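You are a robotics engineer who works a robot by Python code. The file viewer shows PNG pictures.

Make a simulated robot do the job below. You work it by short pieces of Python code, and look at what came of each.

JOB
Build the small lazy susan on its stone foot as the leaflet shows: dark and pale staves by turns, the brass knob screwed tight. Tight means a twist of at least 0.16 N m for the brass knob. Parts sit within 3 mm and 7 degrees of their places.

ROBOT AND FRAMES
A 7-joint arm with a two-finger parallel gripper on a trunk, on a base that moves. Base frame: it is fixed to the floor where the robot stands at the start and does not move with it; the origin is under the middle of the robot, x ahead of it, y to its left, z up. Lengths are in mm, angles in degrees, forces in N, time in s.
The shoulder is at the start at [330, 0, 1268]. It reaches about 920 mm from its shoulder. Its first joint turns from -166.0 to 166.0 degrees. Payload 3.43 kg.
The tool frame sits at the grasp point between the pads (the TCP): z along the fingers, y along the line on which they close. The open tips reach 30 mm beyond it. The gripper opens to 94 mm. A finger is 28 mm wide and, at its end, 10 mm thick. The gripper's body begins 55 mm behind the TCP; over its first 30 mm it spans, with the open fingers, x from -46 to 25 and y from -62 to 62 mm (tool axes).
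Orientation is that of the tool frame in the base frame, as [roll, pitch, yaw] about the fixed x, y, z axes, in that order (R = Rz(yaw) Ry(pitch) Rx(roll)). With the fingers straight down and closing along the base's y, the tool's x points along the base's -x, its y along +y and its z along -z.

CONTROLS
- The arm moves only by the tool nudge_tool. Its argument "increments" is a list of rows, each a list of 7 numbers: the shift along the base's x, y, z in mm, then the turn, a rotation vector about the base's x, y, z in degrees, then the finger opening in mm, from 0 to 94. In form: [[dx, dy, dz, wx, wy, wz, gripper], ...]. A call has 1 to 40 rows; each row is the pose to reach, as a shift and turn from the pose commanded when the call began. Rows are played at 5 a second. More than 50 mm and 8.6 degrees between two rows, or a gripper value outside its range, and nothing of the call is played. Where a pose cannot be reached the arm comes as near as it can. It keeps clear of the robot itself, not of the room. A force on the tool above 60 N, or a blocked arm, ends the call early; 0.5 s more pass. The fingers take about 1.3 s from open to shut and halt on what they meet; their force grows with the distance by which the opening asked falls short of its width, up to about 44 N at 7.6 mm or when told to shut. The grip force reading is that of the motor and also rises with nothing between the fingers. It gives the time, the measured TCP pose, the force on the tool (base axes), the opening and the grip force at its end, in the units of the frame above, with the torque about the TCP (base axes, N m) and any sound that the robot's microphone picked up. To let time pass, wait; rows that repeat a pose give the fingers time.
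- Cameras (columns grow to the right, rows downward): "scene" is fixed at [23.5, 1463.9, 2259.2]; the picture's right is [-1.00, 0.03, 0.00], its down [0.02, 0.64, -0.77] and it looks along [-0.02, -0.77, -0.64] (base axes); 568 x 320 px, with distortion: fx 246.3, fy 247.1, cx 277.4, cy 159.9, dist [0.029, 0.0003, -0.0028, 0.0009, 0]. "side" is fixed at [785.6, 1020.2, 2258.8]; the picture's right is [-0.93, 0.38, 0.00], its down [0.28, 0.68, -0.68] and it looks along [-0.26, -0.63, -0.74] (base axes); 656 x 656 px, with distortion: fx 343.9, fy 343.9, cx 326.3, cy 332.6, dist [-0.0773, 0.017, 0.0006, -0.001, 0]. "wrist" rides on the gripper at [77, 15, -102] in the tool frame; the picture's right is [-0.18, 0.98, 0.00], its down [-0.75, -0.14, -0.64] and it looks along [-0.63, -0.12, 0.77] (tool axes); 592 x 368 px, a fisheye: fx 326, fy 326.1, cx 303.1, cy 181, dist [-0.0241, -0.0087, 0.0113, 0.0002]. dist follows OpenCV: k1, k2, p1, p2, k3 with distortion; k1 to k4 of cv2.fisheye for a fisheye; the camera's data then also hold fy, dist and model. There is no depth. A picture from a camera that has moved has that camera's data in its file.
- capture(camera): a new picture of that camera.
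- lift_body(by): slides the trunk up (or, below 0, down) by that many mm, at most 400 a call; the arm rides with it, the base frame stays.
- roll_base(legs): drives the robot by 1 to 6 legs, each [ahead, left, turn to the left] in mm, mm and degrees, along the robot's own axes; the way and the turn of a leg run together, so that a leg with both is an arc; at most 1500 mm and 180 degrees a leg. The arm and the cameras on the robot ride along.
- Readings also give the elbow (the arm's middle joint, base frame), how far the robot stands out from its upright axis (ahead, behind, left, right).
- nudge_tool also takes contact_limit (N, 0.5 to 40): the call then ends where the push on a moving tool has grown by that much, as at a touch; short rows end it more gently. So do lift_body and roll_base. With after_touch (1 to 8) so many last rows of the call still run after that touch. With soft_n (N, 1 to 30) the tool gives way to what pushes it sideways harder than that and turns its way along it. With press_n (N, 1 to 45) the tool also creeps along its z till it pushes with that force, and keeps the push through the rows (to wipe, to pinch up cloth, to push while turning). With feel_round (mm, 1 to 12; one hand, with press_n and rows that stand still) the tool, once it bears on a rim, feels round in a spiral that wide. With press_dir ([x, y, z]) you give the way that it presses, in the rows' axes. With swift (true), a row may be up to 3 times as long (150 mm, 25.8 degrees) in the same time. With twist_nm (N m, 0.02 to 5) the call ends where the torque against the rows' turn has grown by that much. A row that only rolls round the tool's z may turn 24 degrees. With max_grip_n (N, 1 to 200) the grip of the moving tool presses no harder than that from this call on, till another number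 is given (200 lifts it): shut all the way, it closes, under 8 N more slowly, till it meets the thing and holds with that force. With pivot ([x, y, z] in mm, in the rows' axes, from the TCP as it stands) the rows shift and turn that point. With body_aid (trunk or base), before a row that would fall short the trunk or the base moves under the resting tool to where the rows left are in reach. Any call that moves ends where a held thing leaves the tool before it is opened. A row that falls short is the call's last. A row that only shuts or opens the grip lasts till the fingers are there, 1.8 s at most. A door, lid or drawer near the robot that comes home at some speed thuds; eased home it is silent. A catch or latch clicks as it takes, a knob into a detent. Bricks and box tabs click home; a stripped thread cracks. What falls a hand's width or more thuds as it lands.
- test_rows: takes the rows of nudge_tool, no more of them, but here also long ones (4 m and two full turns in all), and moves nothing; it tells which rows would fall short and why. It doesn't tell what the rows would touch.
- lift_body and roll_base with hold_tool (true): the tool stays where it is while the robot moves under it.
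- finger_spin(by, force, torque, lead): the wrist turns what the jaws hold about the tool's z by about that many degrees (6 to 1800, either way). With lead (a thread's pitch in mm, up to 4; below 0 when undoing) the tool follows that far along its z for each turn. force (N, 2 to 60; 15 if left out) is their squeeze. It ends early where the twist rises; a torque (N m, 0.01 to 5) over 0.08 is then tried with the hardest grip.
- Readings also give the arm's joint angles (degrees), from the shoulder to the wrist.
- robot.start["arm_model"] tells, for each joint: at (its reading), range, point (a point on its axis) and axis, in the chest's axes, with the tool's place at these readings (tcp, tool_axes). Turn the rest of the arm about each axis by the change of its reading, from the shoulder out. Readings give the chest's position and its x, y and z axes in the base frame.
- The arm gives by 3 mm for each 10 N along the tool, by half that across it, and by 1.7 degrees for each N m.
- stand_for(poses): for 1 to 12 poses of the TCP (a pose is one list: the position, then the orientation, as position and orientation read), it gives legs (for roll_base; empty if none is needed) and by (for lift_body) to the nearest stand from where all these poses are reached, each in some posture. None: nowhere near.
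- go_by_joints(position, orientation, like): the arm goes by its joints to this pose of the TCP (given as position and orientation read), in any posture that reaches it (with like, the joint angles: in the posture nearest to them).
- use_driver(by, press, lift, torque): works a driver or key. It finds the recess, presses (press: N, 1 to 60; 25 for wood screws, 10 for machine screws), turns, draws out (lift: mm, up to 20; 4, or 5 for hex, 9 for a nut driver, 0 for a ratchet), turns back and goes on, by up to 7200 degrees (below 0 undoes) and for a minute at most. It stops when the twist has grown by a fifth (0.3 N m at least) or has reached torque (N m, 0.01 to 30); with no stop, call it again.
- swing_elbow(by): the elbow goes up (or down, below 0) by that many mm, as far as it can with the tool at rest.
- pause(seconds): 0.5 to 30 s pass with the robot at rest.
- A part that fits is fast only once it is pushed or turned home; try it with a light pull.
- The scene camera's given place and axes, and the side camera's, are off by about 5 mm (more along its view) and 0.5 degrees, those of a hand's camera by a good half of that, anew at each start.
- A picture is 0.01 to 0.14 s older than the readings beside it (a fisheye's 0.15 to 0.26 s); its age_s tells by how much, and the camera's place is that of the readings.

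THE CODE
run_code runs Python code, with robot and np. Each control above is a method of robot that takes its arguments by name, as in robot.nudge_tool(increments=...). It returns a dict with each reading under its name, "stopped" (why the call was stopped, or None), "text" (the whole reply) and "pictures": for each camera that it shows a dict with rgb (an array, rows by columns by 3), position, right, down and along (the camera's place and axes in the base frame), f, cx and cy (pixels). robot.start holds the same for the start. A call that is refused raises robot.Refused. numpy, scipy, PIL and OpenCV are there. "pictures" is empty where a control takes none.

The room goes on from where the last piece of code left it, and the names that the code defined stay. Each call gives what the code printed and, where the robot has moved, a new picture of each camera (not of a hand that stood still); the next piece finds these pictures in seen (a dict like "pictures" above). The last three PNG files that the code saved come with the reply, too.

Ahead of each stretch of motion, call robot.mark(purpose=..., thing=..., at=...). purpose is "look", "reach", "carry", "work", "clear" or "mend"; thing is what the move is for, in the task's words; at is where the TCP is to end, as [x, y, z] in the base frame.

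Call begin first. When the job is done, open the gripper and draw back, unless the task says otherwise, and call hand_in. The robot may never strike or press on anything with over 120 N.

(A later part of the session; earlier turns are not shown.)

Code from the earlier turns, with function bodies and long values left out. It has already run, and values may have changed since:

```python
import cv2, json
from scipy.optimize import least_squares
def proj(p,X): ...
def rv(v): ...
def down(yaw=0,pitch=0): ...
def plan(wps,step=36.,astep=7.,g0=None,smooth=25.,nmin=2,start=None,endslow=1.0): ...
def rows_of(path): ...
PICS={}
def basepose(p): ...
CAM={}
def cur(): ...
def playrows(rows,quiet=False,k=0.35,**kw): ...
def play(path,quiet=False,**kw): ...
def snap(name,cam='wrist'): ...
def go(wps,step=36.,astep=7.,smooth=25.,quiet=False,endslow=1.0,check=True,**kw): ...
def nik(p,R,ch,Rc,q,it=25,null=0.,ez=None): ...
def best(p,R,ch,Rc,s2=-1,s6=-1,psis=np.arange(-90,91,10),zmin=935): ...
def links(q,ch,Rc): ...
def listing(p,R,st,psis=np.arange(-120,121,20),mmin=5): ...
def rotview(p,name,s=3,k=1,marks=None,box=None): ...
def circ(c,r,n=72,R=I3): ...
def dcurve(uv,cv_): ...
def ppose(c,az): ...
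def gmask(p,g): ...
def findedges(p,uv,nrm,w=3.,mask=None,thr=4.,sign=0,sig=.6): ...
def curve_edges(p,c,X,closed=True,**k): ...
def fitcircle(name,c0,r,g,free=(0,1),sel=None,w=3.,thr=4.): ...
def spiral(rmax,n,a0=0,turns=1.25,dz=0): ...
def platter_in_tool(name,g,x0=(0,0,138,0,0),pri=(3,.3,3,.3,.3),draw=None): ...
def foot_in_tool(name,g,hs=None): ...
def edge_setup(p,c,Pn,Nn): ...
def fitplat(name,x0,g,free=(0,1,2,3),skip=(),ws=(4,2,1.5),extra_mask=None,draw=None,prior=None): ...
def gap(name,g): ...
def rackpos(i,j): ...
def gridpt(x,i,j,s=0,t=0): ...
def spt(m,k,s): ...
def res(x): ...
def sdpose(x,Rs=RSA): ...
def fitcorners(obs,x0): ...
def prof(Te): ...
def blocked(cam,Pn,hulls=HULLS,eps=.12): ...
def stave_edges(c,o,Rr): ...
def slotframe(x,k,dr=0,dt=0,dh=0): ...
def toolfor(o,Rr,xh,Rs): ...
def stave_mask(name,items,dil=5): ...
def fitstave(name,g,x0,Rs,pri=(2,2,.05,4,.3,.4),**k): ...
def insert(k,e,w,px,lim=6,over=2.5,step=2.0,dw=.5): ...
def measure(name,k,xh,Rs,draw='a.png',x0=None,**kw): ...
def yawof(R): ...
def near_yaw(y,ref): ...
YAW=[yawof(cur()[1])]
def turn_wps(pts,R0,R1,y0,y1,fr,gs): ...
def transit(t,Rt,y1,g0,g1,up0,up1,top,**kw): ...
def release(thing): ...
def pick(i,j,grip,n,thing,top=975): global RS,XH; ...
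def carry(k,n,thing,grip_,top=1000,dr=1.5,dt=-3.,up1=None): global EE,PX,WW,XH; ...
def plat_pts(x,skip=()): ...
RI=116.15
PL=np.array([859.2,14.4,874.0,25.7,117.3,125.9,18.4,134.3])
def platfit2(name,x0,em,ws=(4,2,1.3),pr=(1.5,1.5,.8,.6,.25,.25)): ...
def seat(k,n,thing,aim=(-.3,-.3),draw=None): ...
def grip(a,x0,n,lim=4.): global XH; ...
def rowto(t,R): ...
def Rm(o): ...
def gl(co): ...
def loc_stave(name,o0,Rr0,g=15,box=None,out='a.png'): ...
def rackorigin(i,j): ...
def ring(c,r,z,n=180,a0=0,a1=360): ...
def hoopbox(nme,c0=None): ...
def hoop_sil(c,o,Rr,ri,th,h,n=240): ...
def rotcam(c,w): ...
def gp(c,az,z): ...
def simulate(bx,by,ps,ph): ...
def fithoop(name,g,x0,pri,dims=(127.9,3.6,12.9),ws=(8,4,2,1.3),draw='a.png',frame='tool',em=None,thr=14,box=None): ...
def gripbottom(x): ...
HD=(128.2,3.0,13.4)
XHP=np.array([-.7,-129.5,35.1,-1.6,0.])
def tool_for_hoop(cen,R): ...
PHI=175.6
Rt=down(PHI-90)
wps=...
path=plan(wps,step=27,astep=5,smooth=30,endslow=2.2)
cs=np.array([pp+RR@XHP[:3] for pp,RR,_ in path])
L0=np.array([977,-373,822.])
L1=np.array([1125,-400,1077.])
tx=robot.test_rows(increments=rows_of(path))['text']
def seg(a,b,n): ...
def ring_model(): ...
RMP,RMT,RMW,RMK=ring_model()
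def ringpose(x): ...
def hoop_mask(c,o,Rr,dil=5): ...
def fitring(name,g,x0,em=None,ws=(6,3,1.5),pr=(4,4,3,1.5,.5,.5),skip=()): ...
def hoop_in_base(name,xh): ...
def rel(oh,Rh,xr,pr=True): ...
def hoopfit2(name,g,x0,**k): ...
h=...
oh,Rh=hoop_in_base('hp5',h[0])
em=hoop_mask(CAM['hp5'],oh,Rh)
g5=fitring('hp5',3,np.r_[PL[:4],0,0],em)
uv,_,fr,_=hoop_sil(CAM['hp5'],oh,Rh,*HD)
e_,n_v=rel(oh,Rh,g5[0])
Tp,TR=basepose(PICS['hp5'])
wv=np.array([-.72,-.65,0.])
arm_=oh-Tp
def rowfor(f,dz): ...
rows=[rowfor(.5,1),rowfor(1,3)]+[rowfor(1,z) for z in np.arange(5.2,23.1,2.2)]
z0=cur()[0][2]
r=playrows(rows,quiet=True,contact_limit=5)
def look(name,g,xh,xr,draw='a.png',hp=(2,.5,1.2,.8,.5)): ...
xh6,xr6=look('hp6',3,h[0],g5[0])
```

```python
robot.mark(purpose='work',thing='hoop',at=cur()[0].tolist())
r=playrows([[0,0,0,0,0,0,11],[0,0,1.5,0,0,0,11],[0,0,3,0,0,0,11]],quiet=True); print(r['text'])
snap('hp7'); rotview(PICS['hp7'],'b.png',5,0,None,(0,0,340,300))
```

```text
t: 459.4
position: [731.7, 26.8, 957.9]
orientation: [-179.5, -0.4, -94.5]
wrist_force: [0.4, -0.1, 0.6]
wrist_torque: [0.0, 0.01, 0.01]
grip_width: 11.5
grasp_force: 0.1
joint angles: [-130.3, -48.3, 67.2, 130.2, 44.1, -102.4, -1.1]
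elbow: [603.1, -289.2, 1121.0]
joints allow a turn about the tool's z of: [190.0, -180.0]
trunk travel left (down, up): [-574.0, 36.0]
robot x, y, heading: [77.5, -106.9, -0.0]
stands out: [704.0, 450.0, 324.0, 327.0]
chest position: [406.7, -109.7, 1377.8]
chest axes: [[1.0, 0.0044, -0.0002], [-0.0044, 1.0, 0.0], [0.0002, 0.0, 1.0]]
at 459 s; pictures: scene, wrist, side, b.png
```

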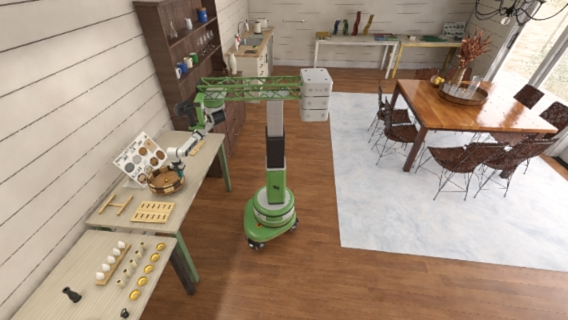

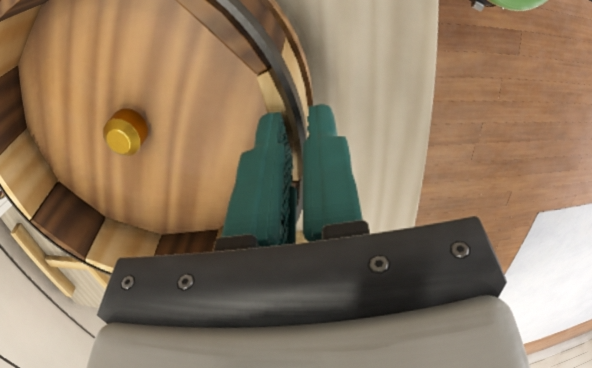

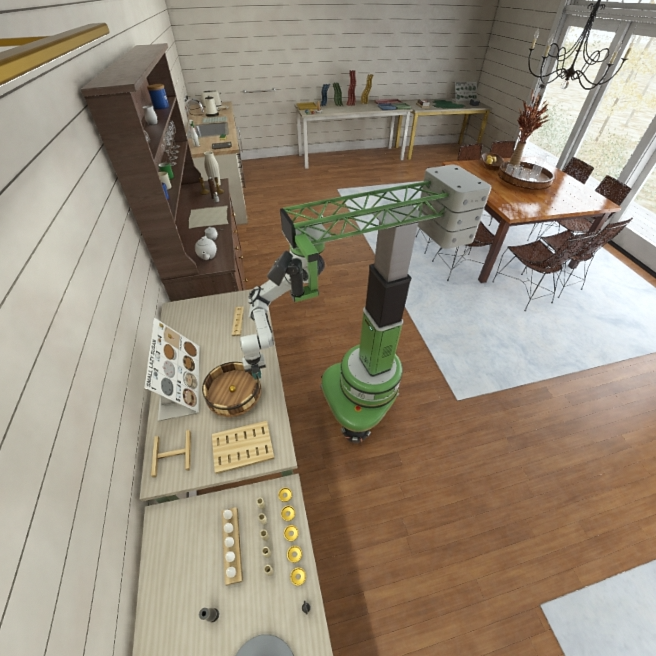

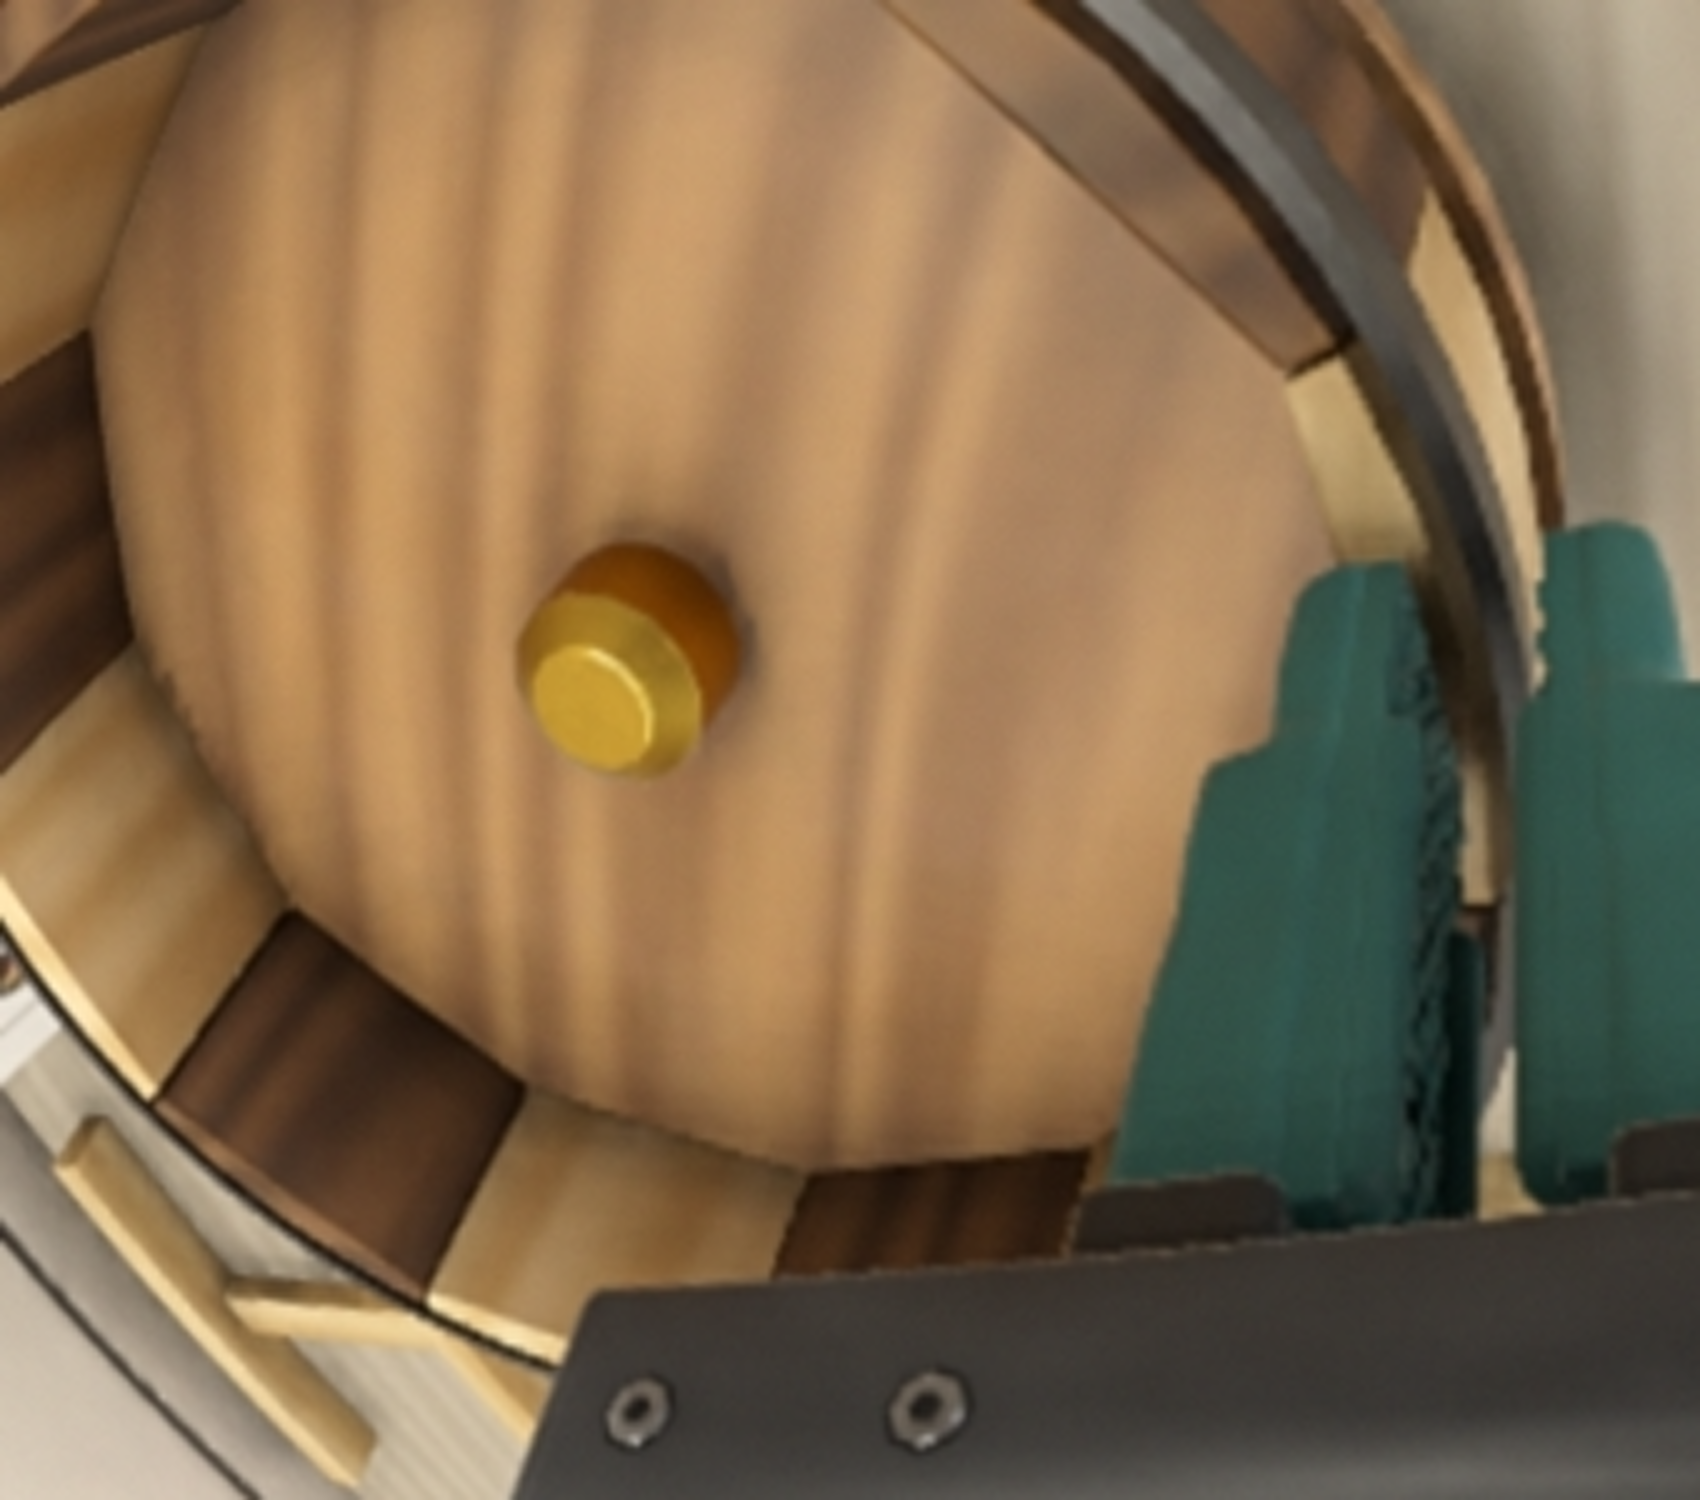

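```python
def hoop_top_fit(name,g,xr,ws=(3,1.5),draw='a.png',box=(0,0,340,300),h0=37.7):
    """fit the hoop's visible outer edges relative to the ring; returns offsets (dx,dy,bottom height,tilt x,y)"""
    p=PICS[name]; c=CAM[name]; mk=gmask(p,g); o,Rr=ringpose(xr); Rz=rv([xr[4],xr[5],0]); cl=Rr.T@(c['position']-o)
    a=np.radians(np.arange(0,360,1.)); er=np.c_[np.cos(a),np.sin(a),0*a]; et=np.c_[-np.sin(a),np.cos(a),0*a]
    P=np.r_[er*131.2+[0,0,13.4],er*131.2,er*128.2+[0,0,13.4]]; T=np.r_[et,et,et]; K=np.repeat([0,1,2],360); E=np.r_[er,er,er]
    y=np.array([0,0,h0,0,0.]); y0=y.copy()
    def X(y): return o+(y[:3]+P@rv([y[3],y[4],0]).T)@Rz.T
    for w in ws:
        Xw=X(y); Xl=(Xw-o)@Rr; vis=np.ones(len(P),bool)
        for k in range(12):
            Rk=rv([0,0,30*k]); ok_=Rk@[RI,0,0]; vis&=~blocked(Rk.T@(cl-ok_),(Xl+[0,0,.3]-ok_)@Rk)
        v=c['position']-Xw; fac=(v*E).sum(1); vis&=(-v@np.array(c['along'])/np.linalg.norm(v,axis=1)>.3)&~((K==1)&(fac<8))&~((K==2)&(fac<-30))
        uv=proj(c,Xw[vis]); tg=proj(c,Xw[vis]+.3*T[vis])-uv; n=np.c_[tg[:,1],-tg[:,0]]; n/=np.linalg.norm(n,axis=1)[:,None]
        n*=np.sign((n*(proj(c,Xw[vis]+E[vis]*.5)-uv)).sum(1))[:,None]
        ob,ok=findedges(p,uv,n,w=w,mask=mk,thr=8); ob2,ok2=findedges(p,uv,n,w=w,mask=mk,thr=8,sign=1)
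        sil=((K==0)&(fac<0))[vis]; ob[sil]=ob2[sil]; ok[sil]=ok2[sil]
        def rs(y): return np.r_[((proj(c,X(y)[vis])-ob)*n).sum(1)[ok]/.6,(y-y0)/[.5,.5,5,2,2]]
        def ls(z):
            r=np.array([np.log1p(z),1/(1+z),-1/(1+z)**2]); r[:,-5:]=np.array([z[-5:],np.ones(5),np.zeros(5)]); return r
        s=least_squares(rs,y,loss=ls); y=s.x
    print(name,'hoop vs ring',np.round(y,2).tolist(),'n',np.bincount(K[vis][ok],minlength=3).tolist(),'sd',np.sqrt(np.diag(np.linalg.inv(s.jac.T@s.jac))).round(2).tolist(),'res',round(float(np.median(abs(s.fun[:-5])))*.6,2))
    rel(o+Rz@y[:3],Rz@rv([y[3],y[4],0]),xr)
    if draw: rotview(p,draw,5,0,proj(c,X(y0)[vis])[::2],box)
    return y
o,Rr=ringpose(xr6); em=hoop_mask(CAM['hp7'],o+[0,0,37.7],np.eye(3),3)&~stave_mask('hp7',[slotframe(np.r_[xr6[:4]],k) for k in (9,10,11,0,1,2,3)],1)
g7=fitring('hp7',11,xr6,em,skip=(5,)); print(np.round(g7[0],2).tolist(),g7[1:3])
y7=hoop_top_fit('hp7',11,g7[0]); rotview(PICS['hp7'],'b.png',5,0,g7[3],(0,0,340,300))
```

```text
[861.29, 15.88, 873.36, 25.8, -0.16, 0.11] ([54, 34, 49, 0, 66, 0], 0.45)
hp7 hoop vs ring [-0.56, -0.62, 39.46, 0.16, -0.03] n [91, 20, 34] sd [0.13, 0.38, 0.41, 0.14, 0.15] res 0.23
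  centre off [-0.56, -0.62] tilt [-0.03, -0.16] hoop bottom over platter by azimuth {0: 39.5, 45: 39.8, 90: 39.8, 135: 39.7, 180: 39.4, 225: 39.2, 270: 39.1, 315: 39.3}
at 459 s; pictures: a.png, b.png
```

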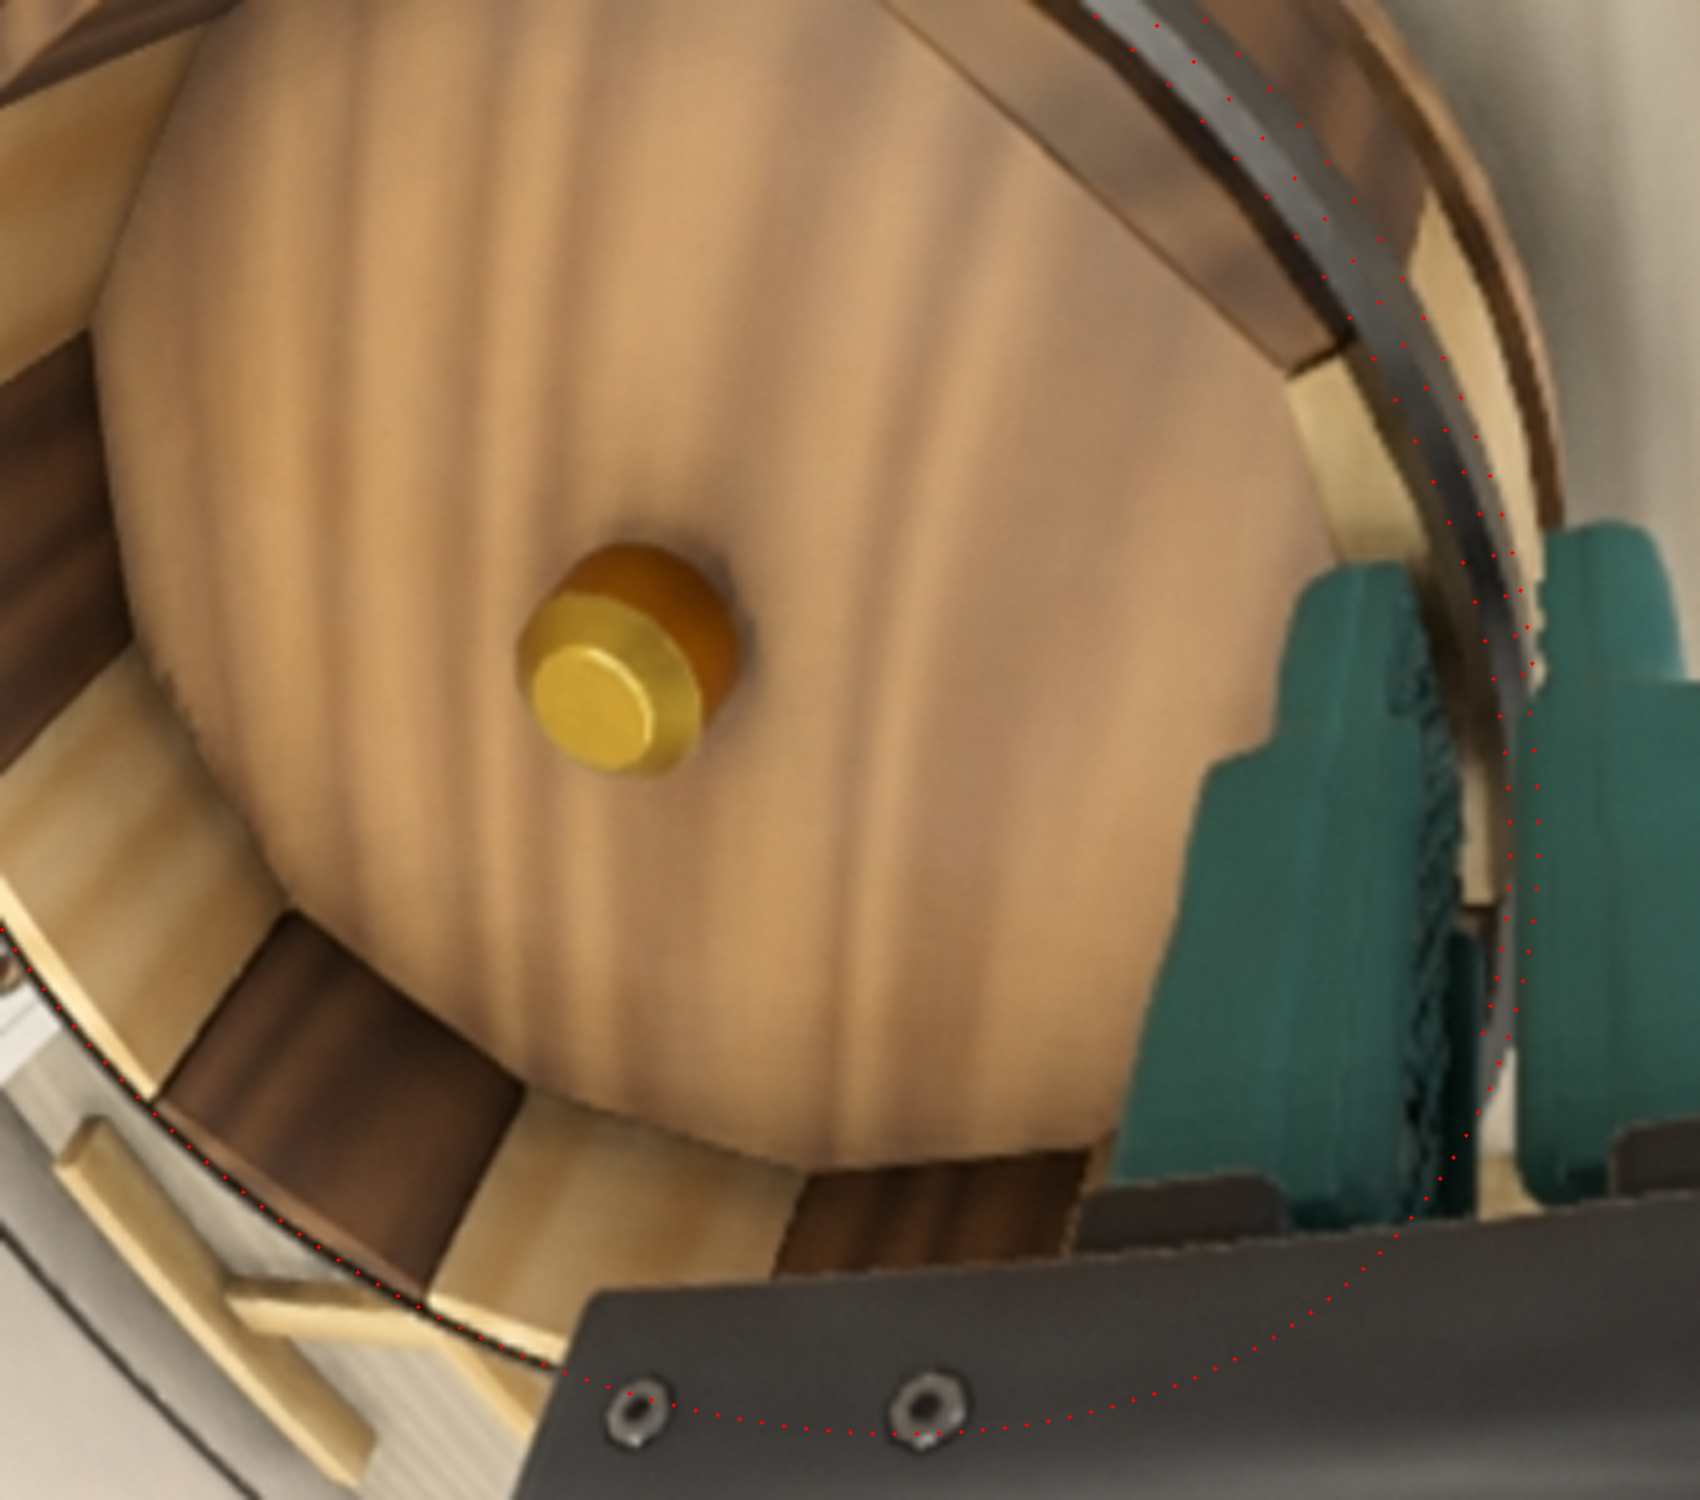

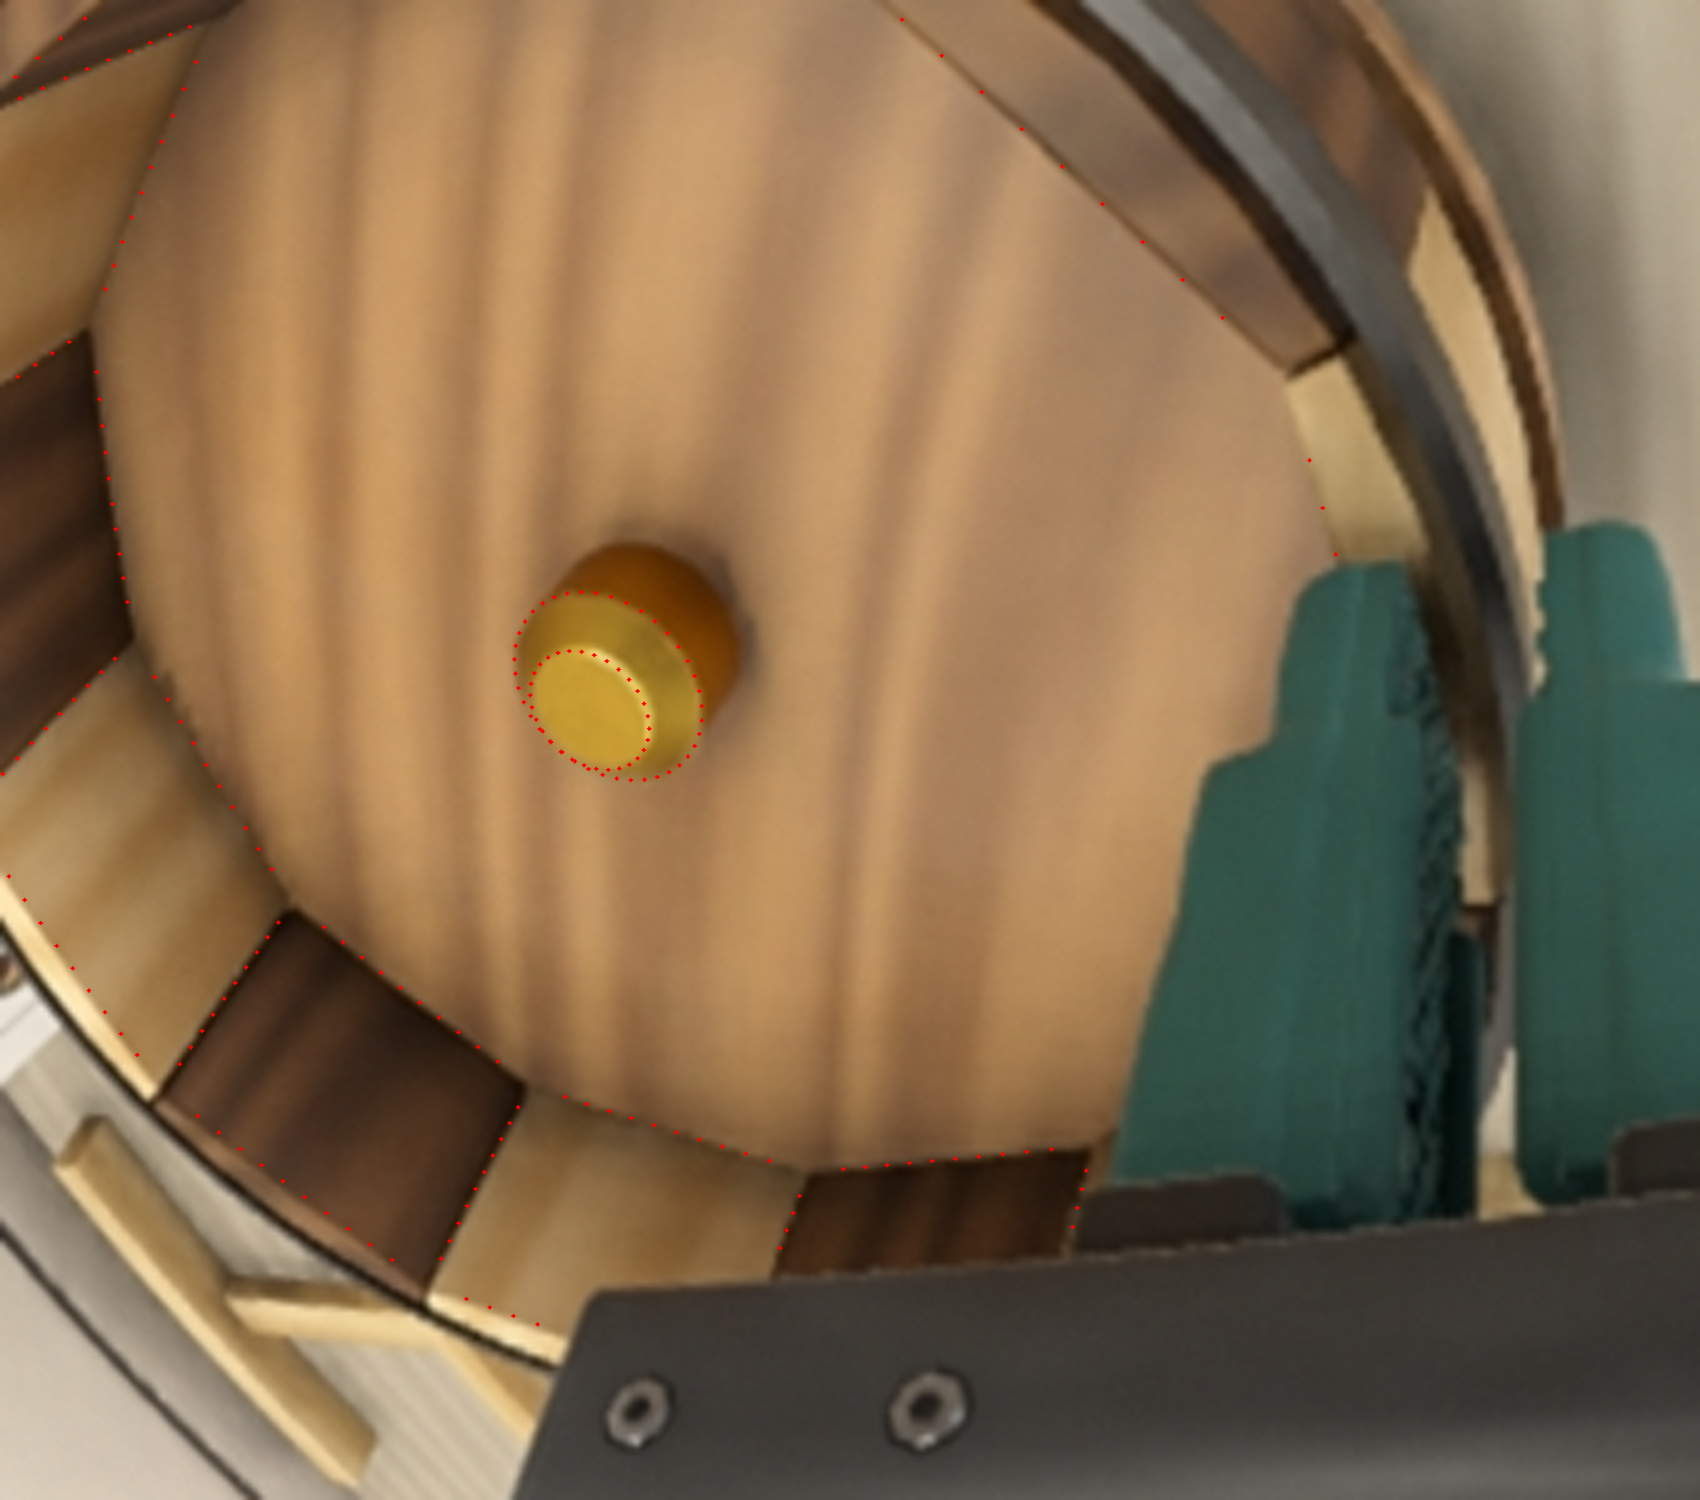

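```python
Tp,TR=basepose(PICS['hp7']); cen=g7[0][:2]; er=(Tp[:2]-cen); rr=np.linalg.norm(er); er/=rr; print('TCP radius',rr,'tip over top',Tp[2]-30-g7[0][2]-51.1)
sh=er*(116.2-rr)
robot.mark(purpose='work',thing='hoop',at=(Tp+np.r_[sh,-4.]).tolist())
r=playrows([[*(sh*.5),1,0,0,0,18],[*sh,1,0,0,0,22],[*sh,0,0,0,0,22]],quiet=True); z0=cur()[0][2]
r=playrows([[0,0,-z,0,0,0,22] for z in (1.5,3,4.5,6,7.5,9,10.5)],quiet=True,contact_limit=14); print(r['text'][:260],'...',r['stopped'],r.get('sound'),'went',z0-r['position'][2])
print([l for l in r['text'].split('\n') if 'sound' in l or 'click' in l])
snap('hp8'); rotview(PICS['hp8'],'b.png',5,0,None,(0,0,360,300))
```

```text
TCP radius 130.04930992744798 tip over top 4.387100617938152
t: 462.6
position: [744.2, 23.8, 956.6]
orientation: [-179.7, 0.0, -94.5]
wrist_force: [0.4, 0.2, 1.9]
wrist_torque: [0.01, 0.02, -0.03]
grip_width: 21.9
grasp_force: 0.1
joint angles: [-130.9, -48.5, 68.9, 127.9, 45.1, -101.3, -3.1]
elbow: [610.7, -287.2, 111 ... stopped in row 7: the force on the tool changed by as much as was asked; the commanded pose now lies on the row's line, as far along as the tool got None went 1.5402500000000146
[]
at 463 s; pictures: scene, wrist, side, b.png
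```

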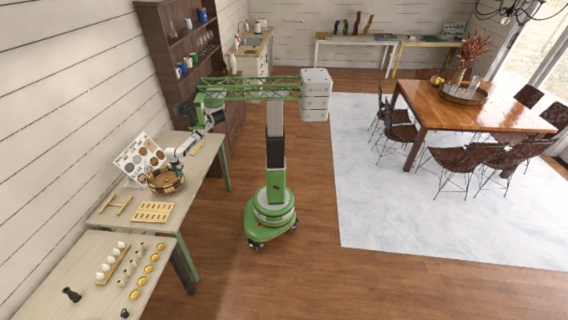

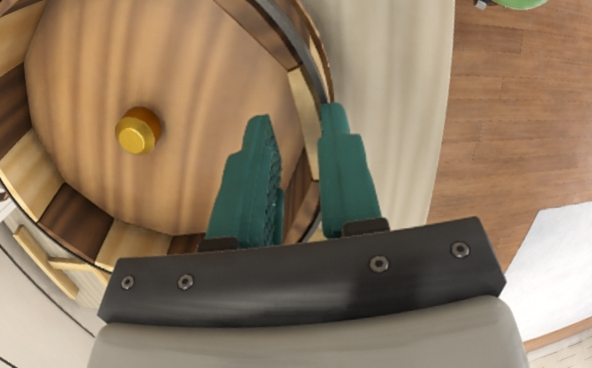

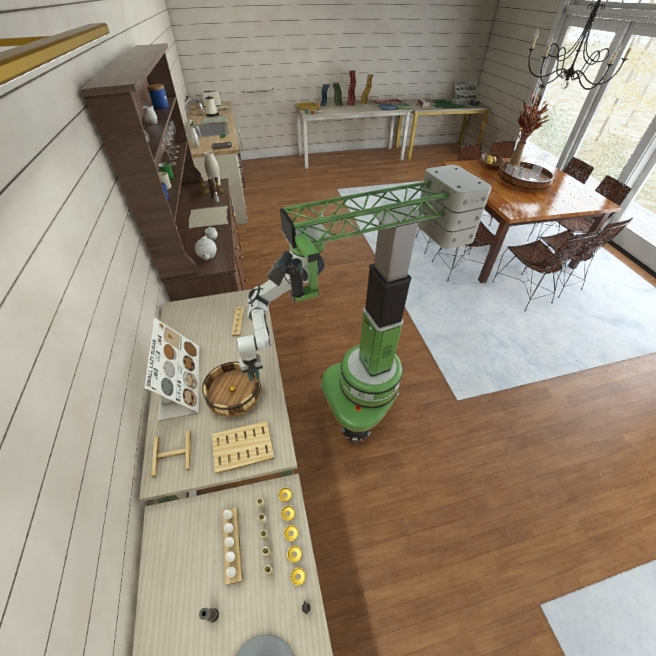

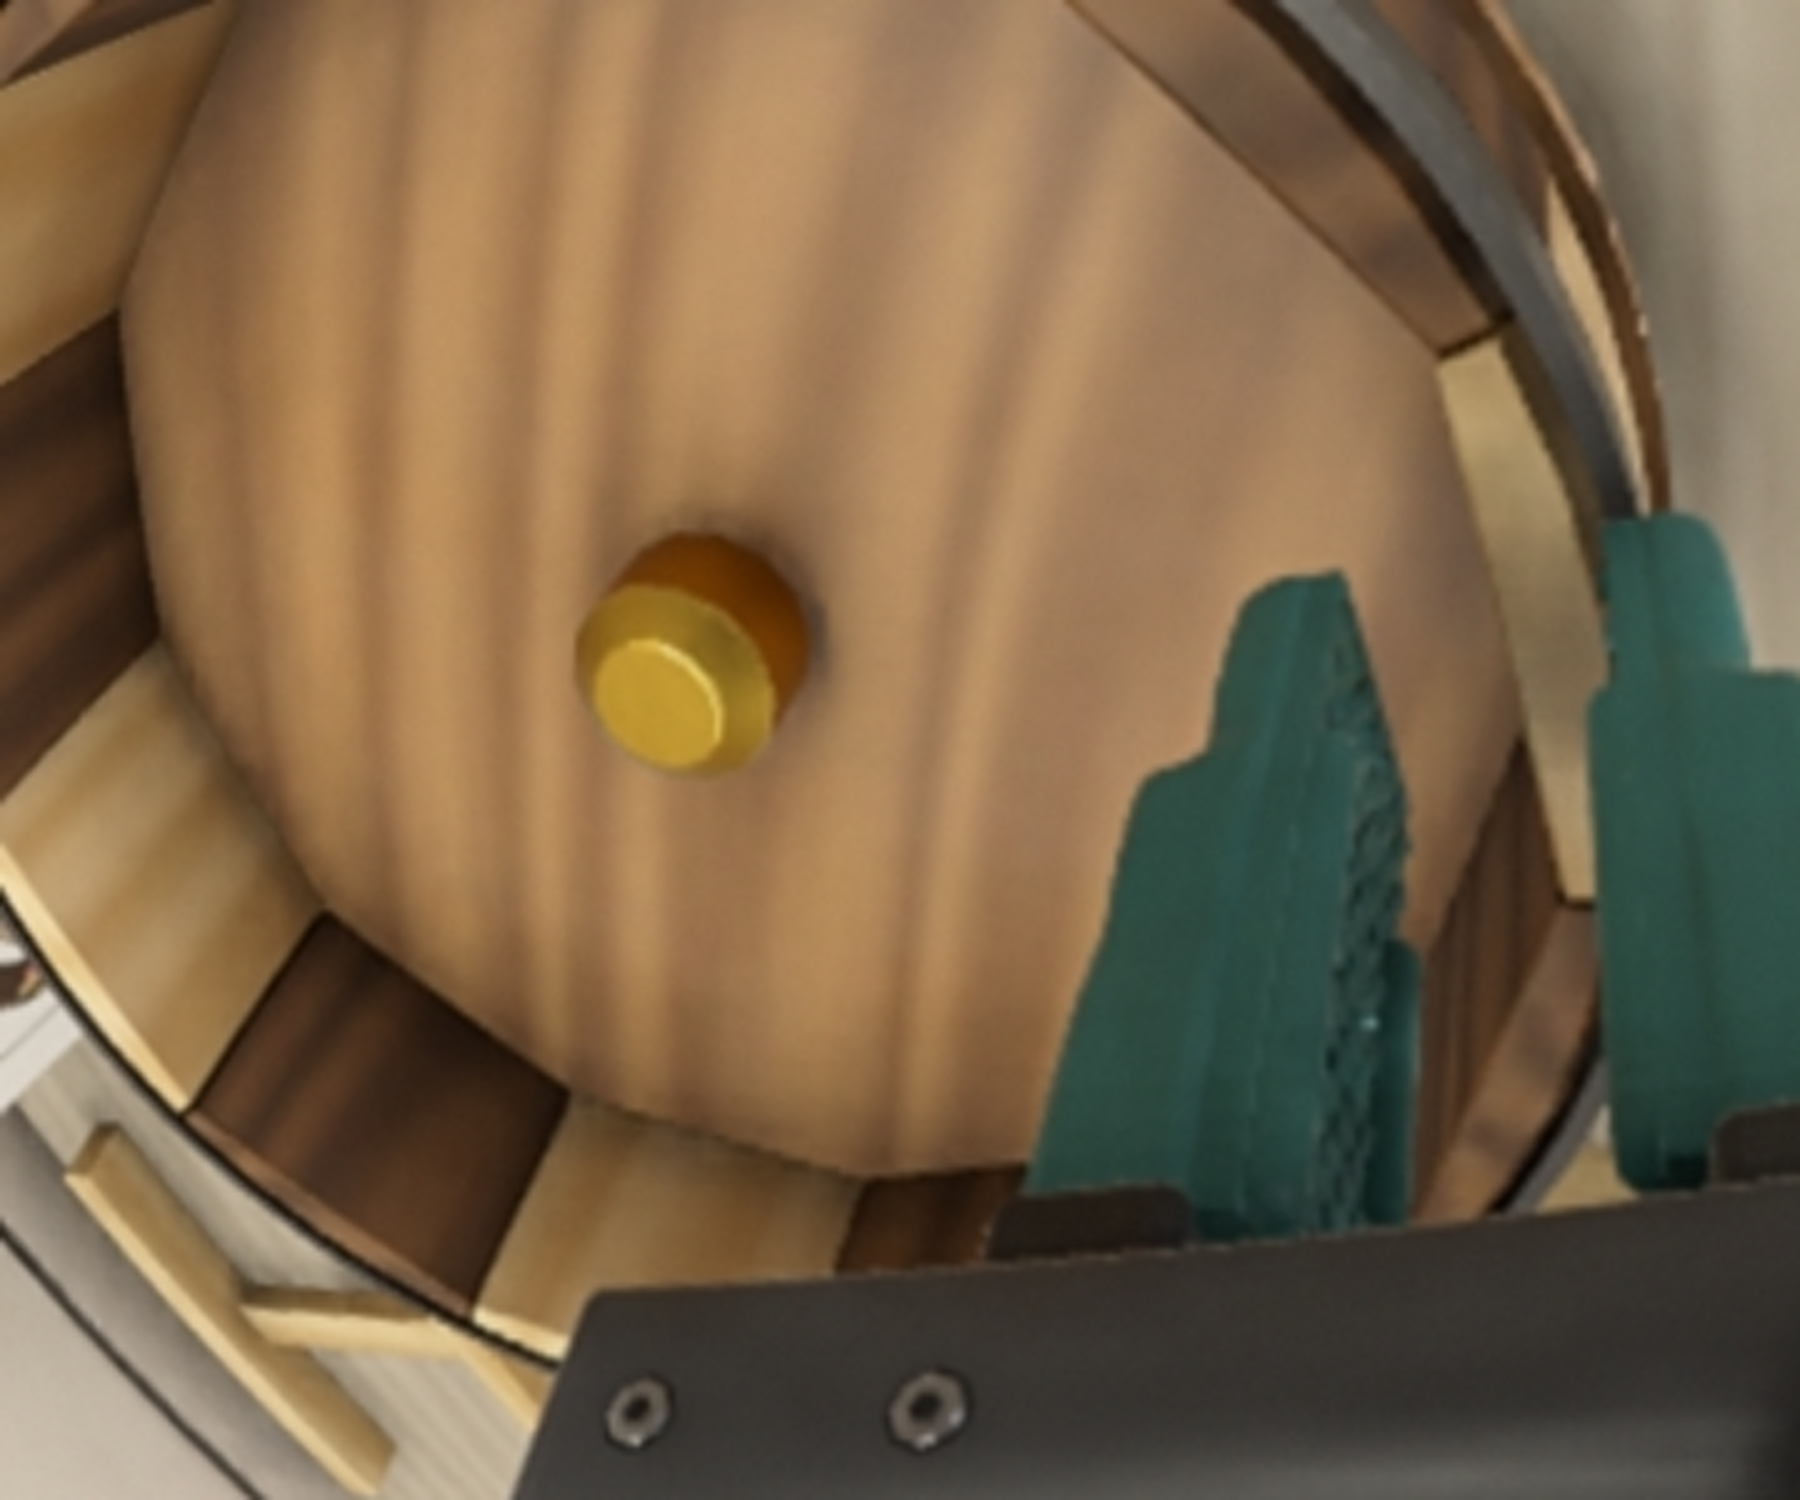

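```python
p0,R0=cur(); fin=np.array([745.,-95.,1135.])
robot.mark(purpose='clear',thing='hoop',at=fin.tolist())
r=go([(p0+[0,0,40],R0,26),(fin,down(85.6),80)],smooth=22,quiet=True,endslow=1.5); print(r['position'],r['wrist_force'],r['grip_width'],r['stopped'])
snap('fin'); rotview(PICS['fin'],'a.png',4,0,None,(20,0,400,300))
snap('sideF','side'); rotview(PICS['sideF'],'b.png',5,0,None,(130,280,320,500))
rotview(PICS['side'],'c.png',5,0,None,(130,280,320,500))
```

```text
[745.4, -94.0, 1133.7] [-0.3, -0.3, -0.3] 82.7 None
at 465 s; pictures: scene, wrist, side, a.png, b.png, c.png
```

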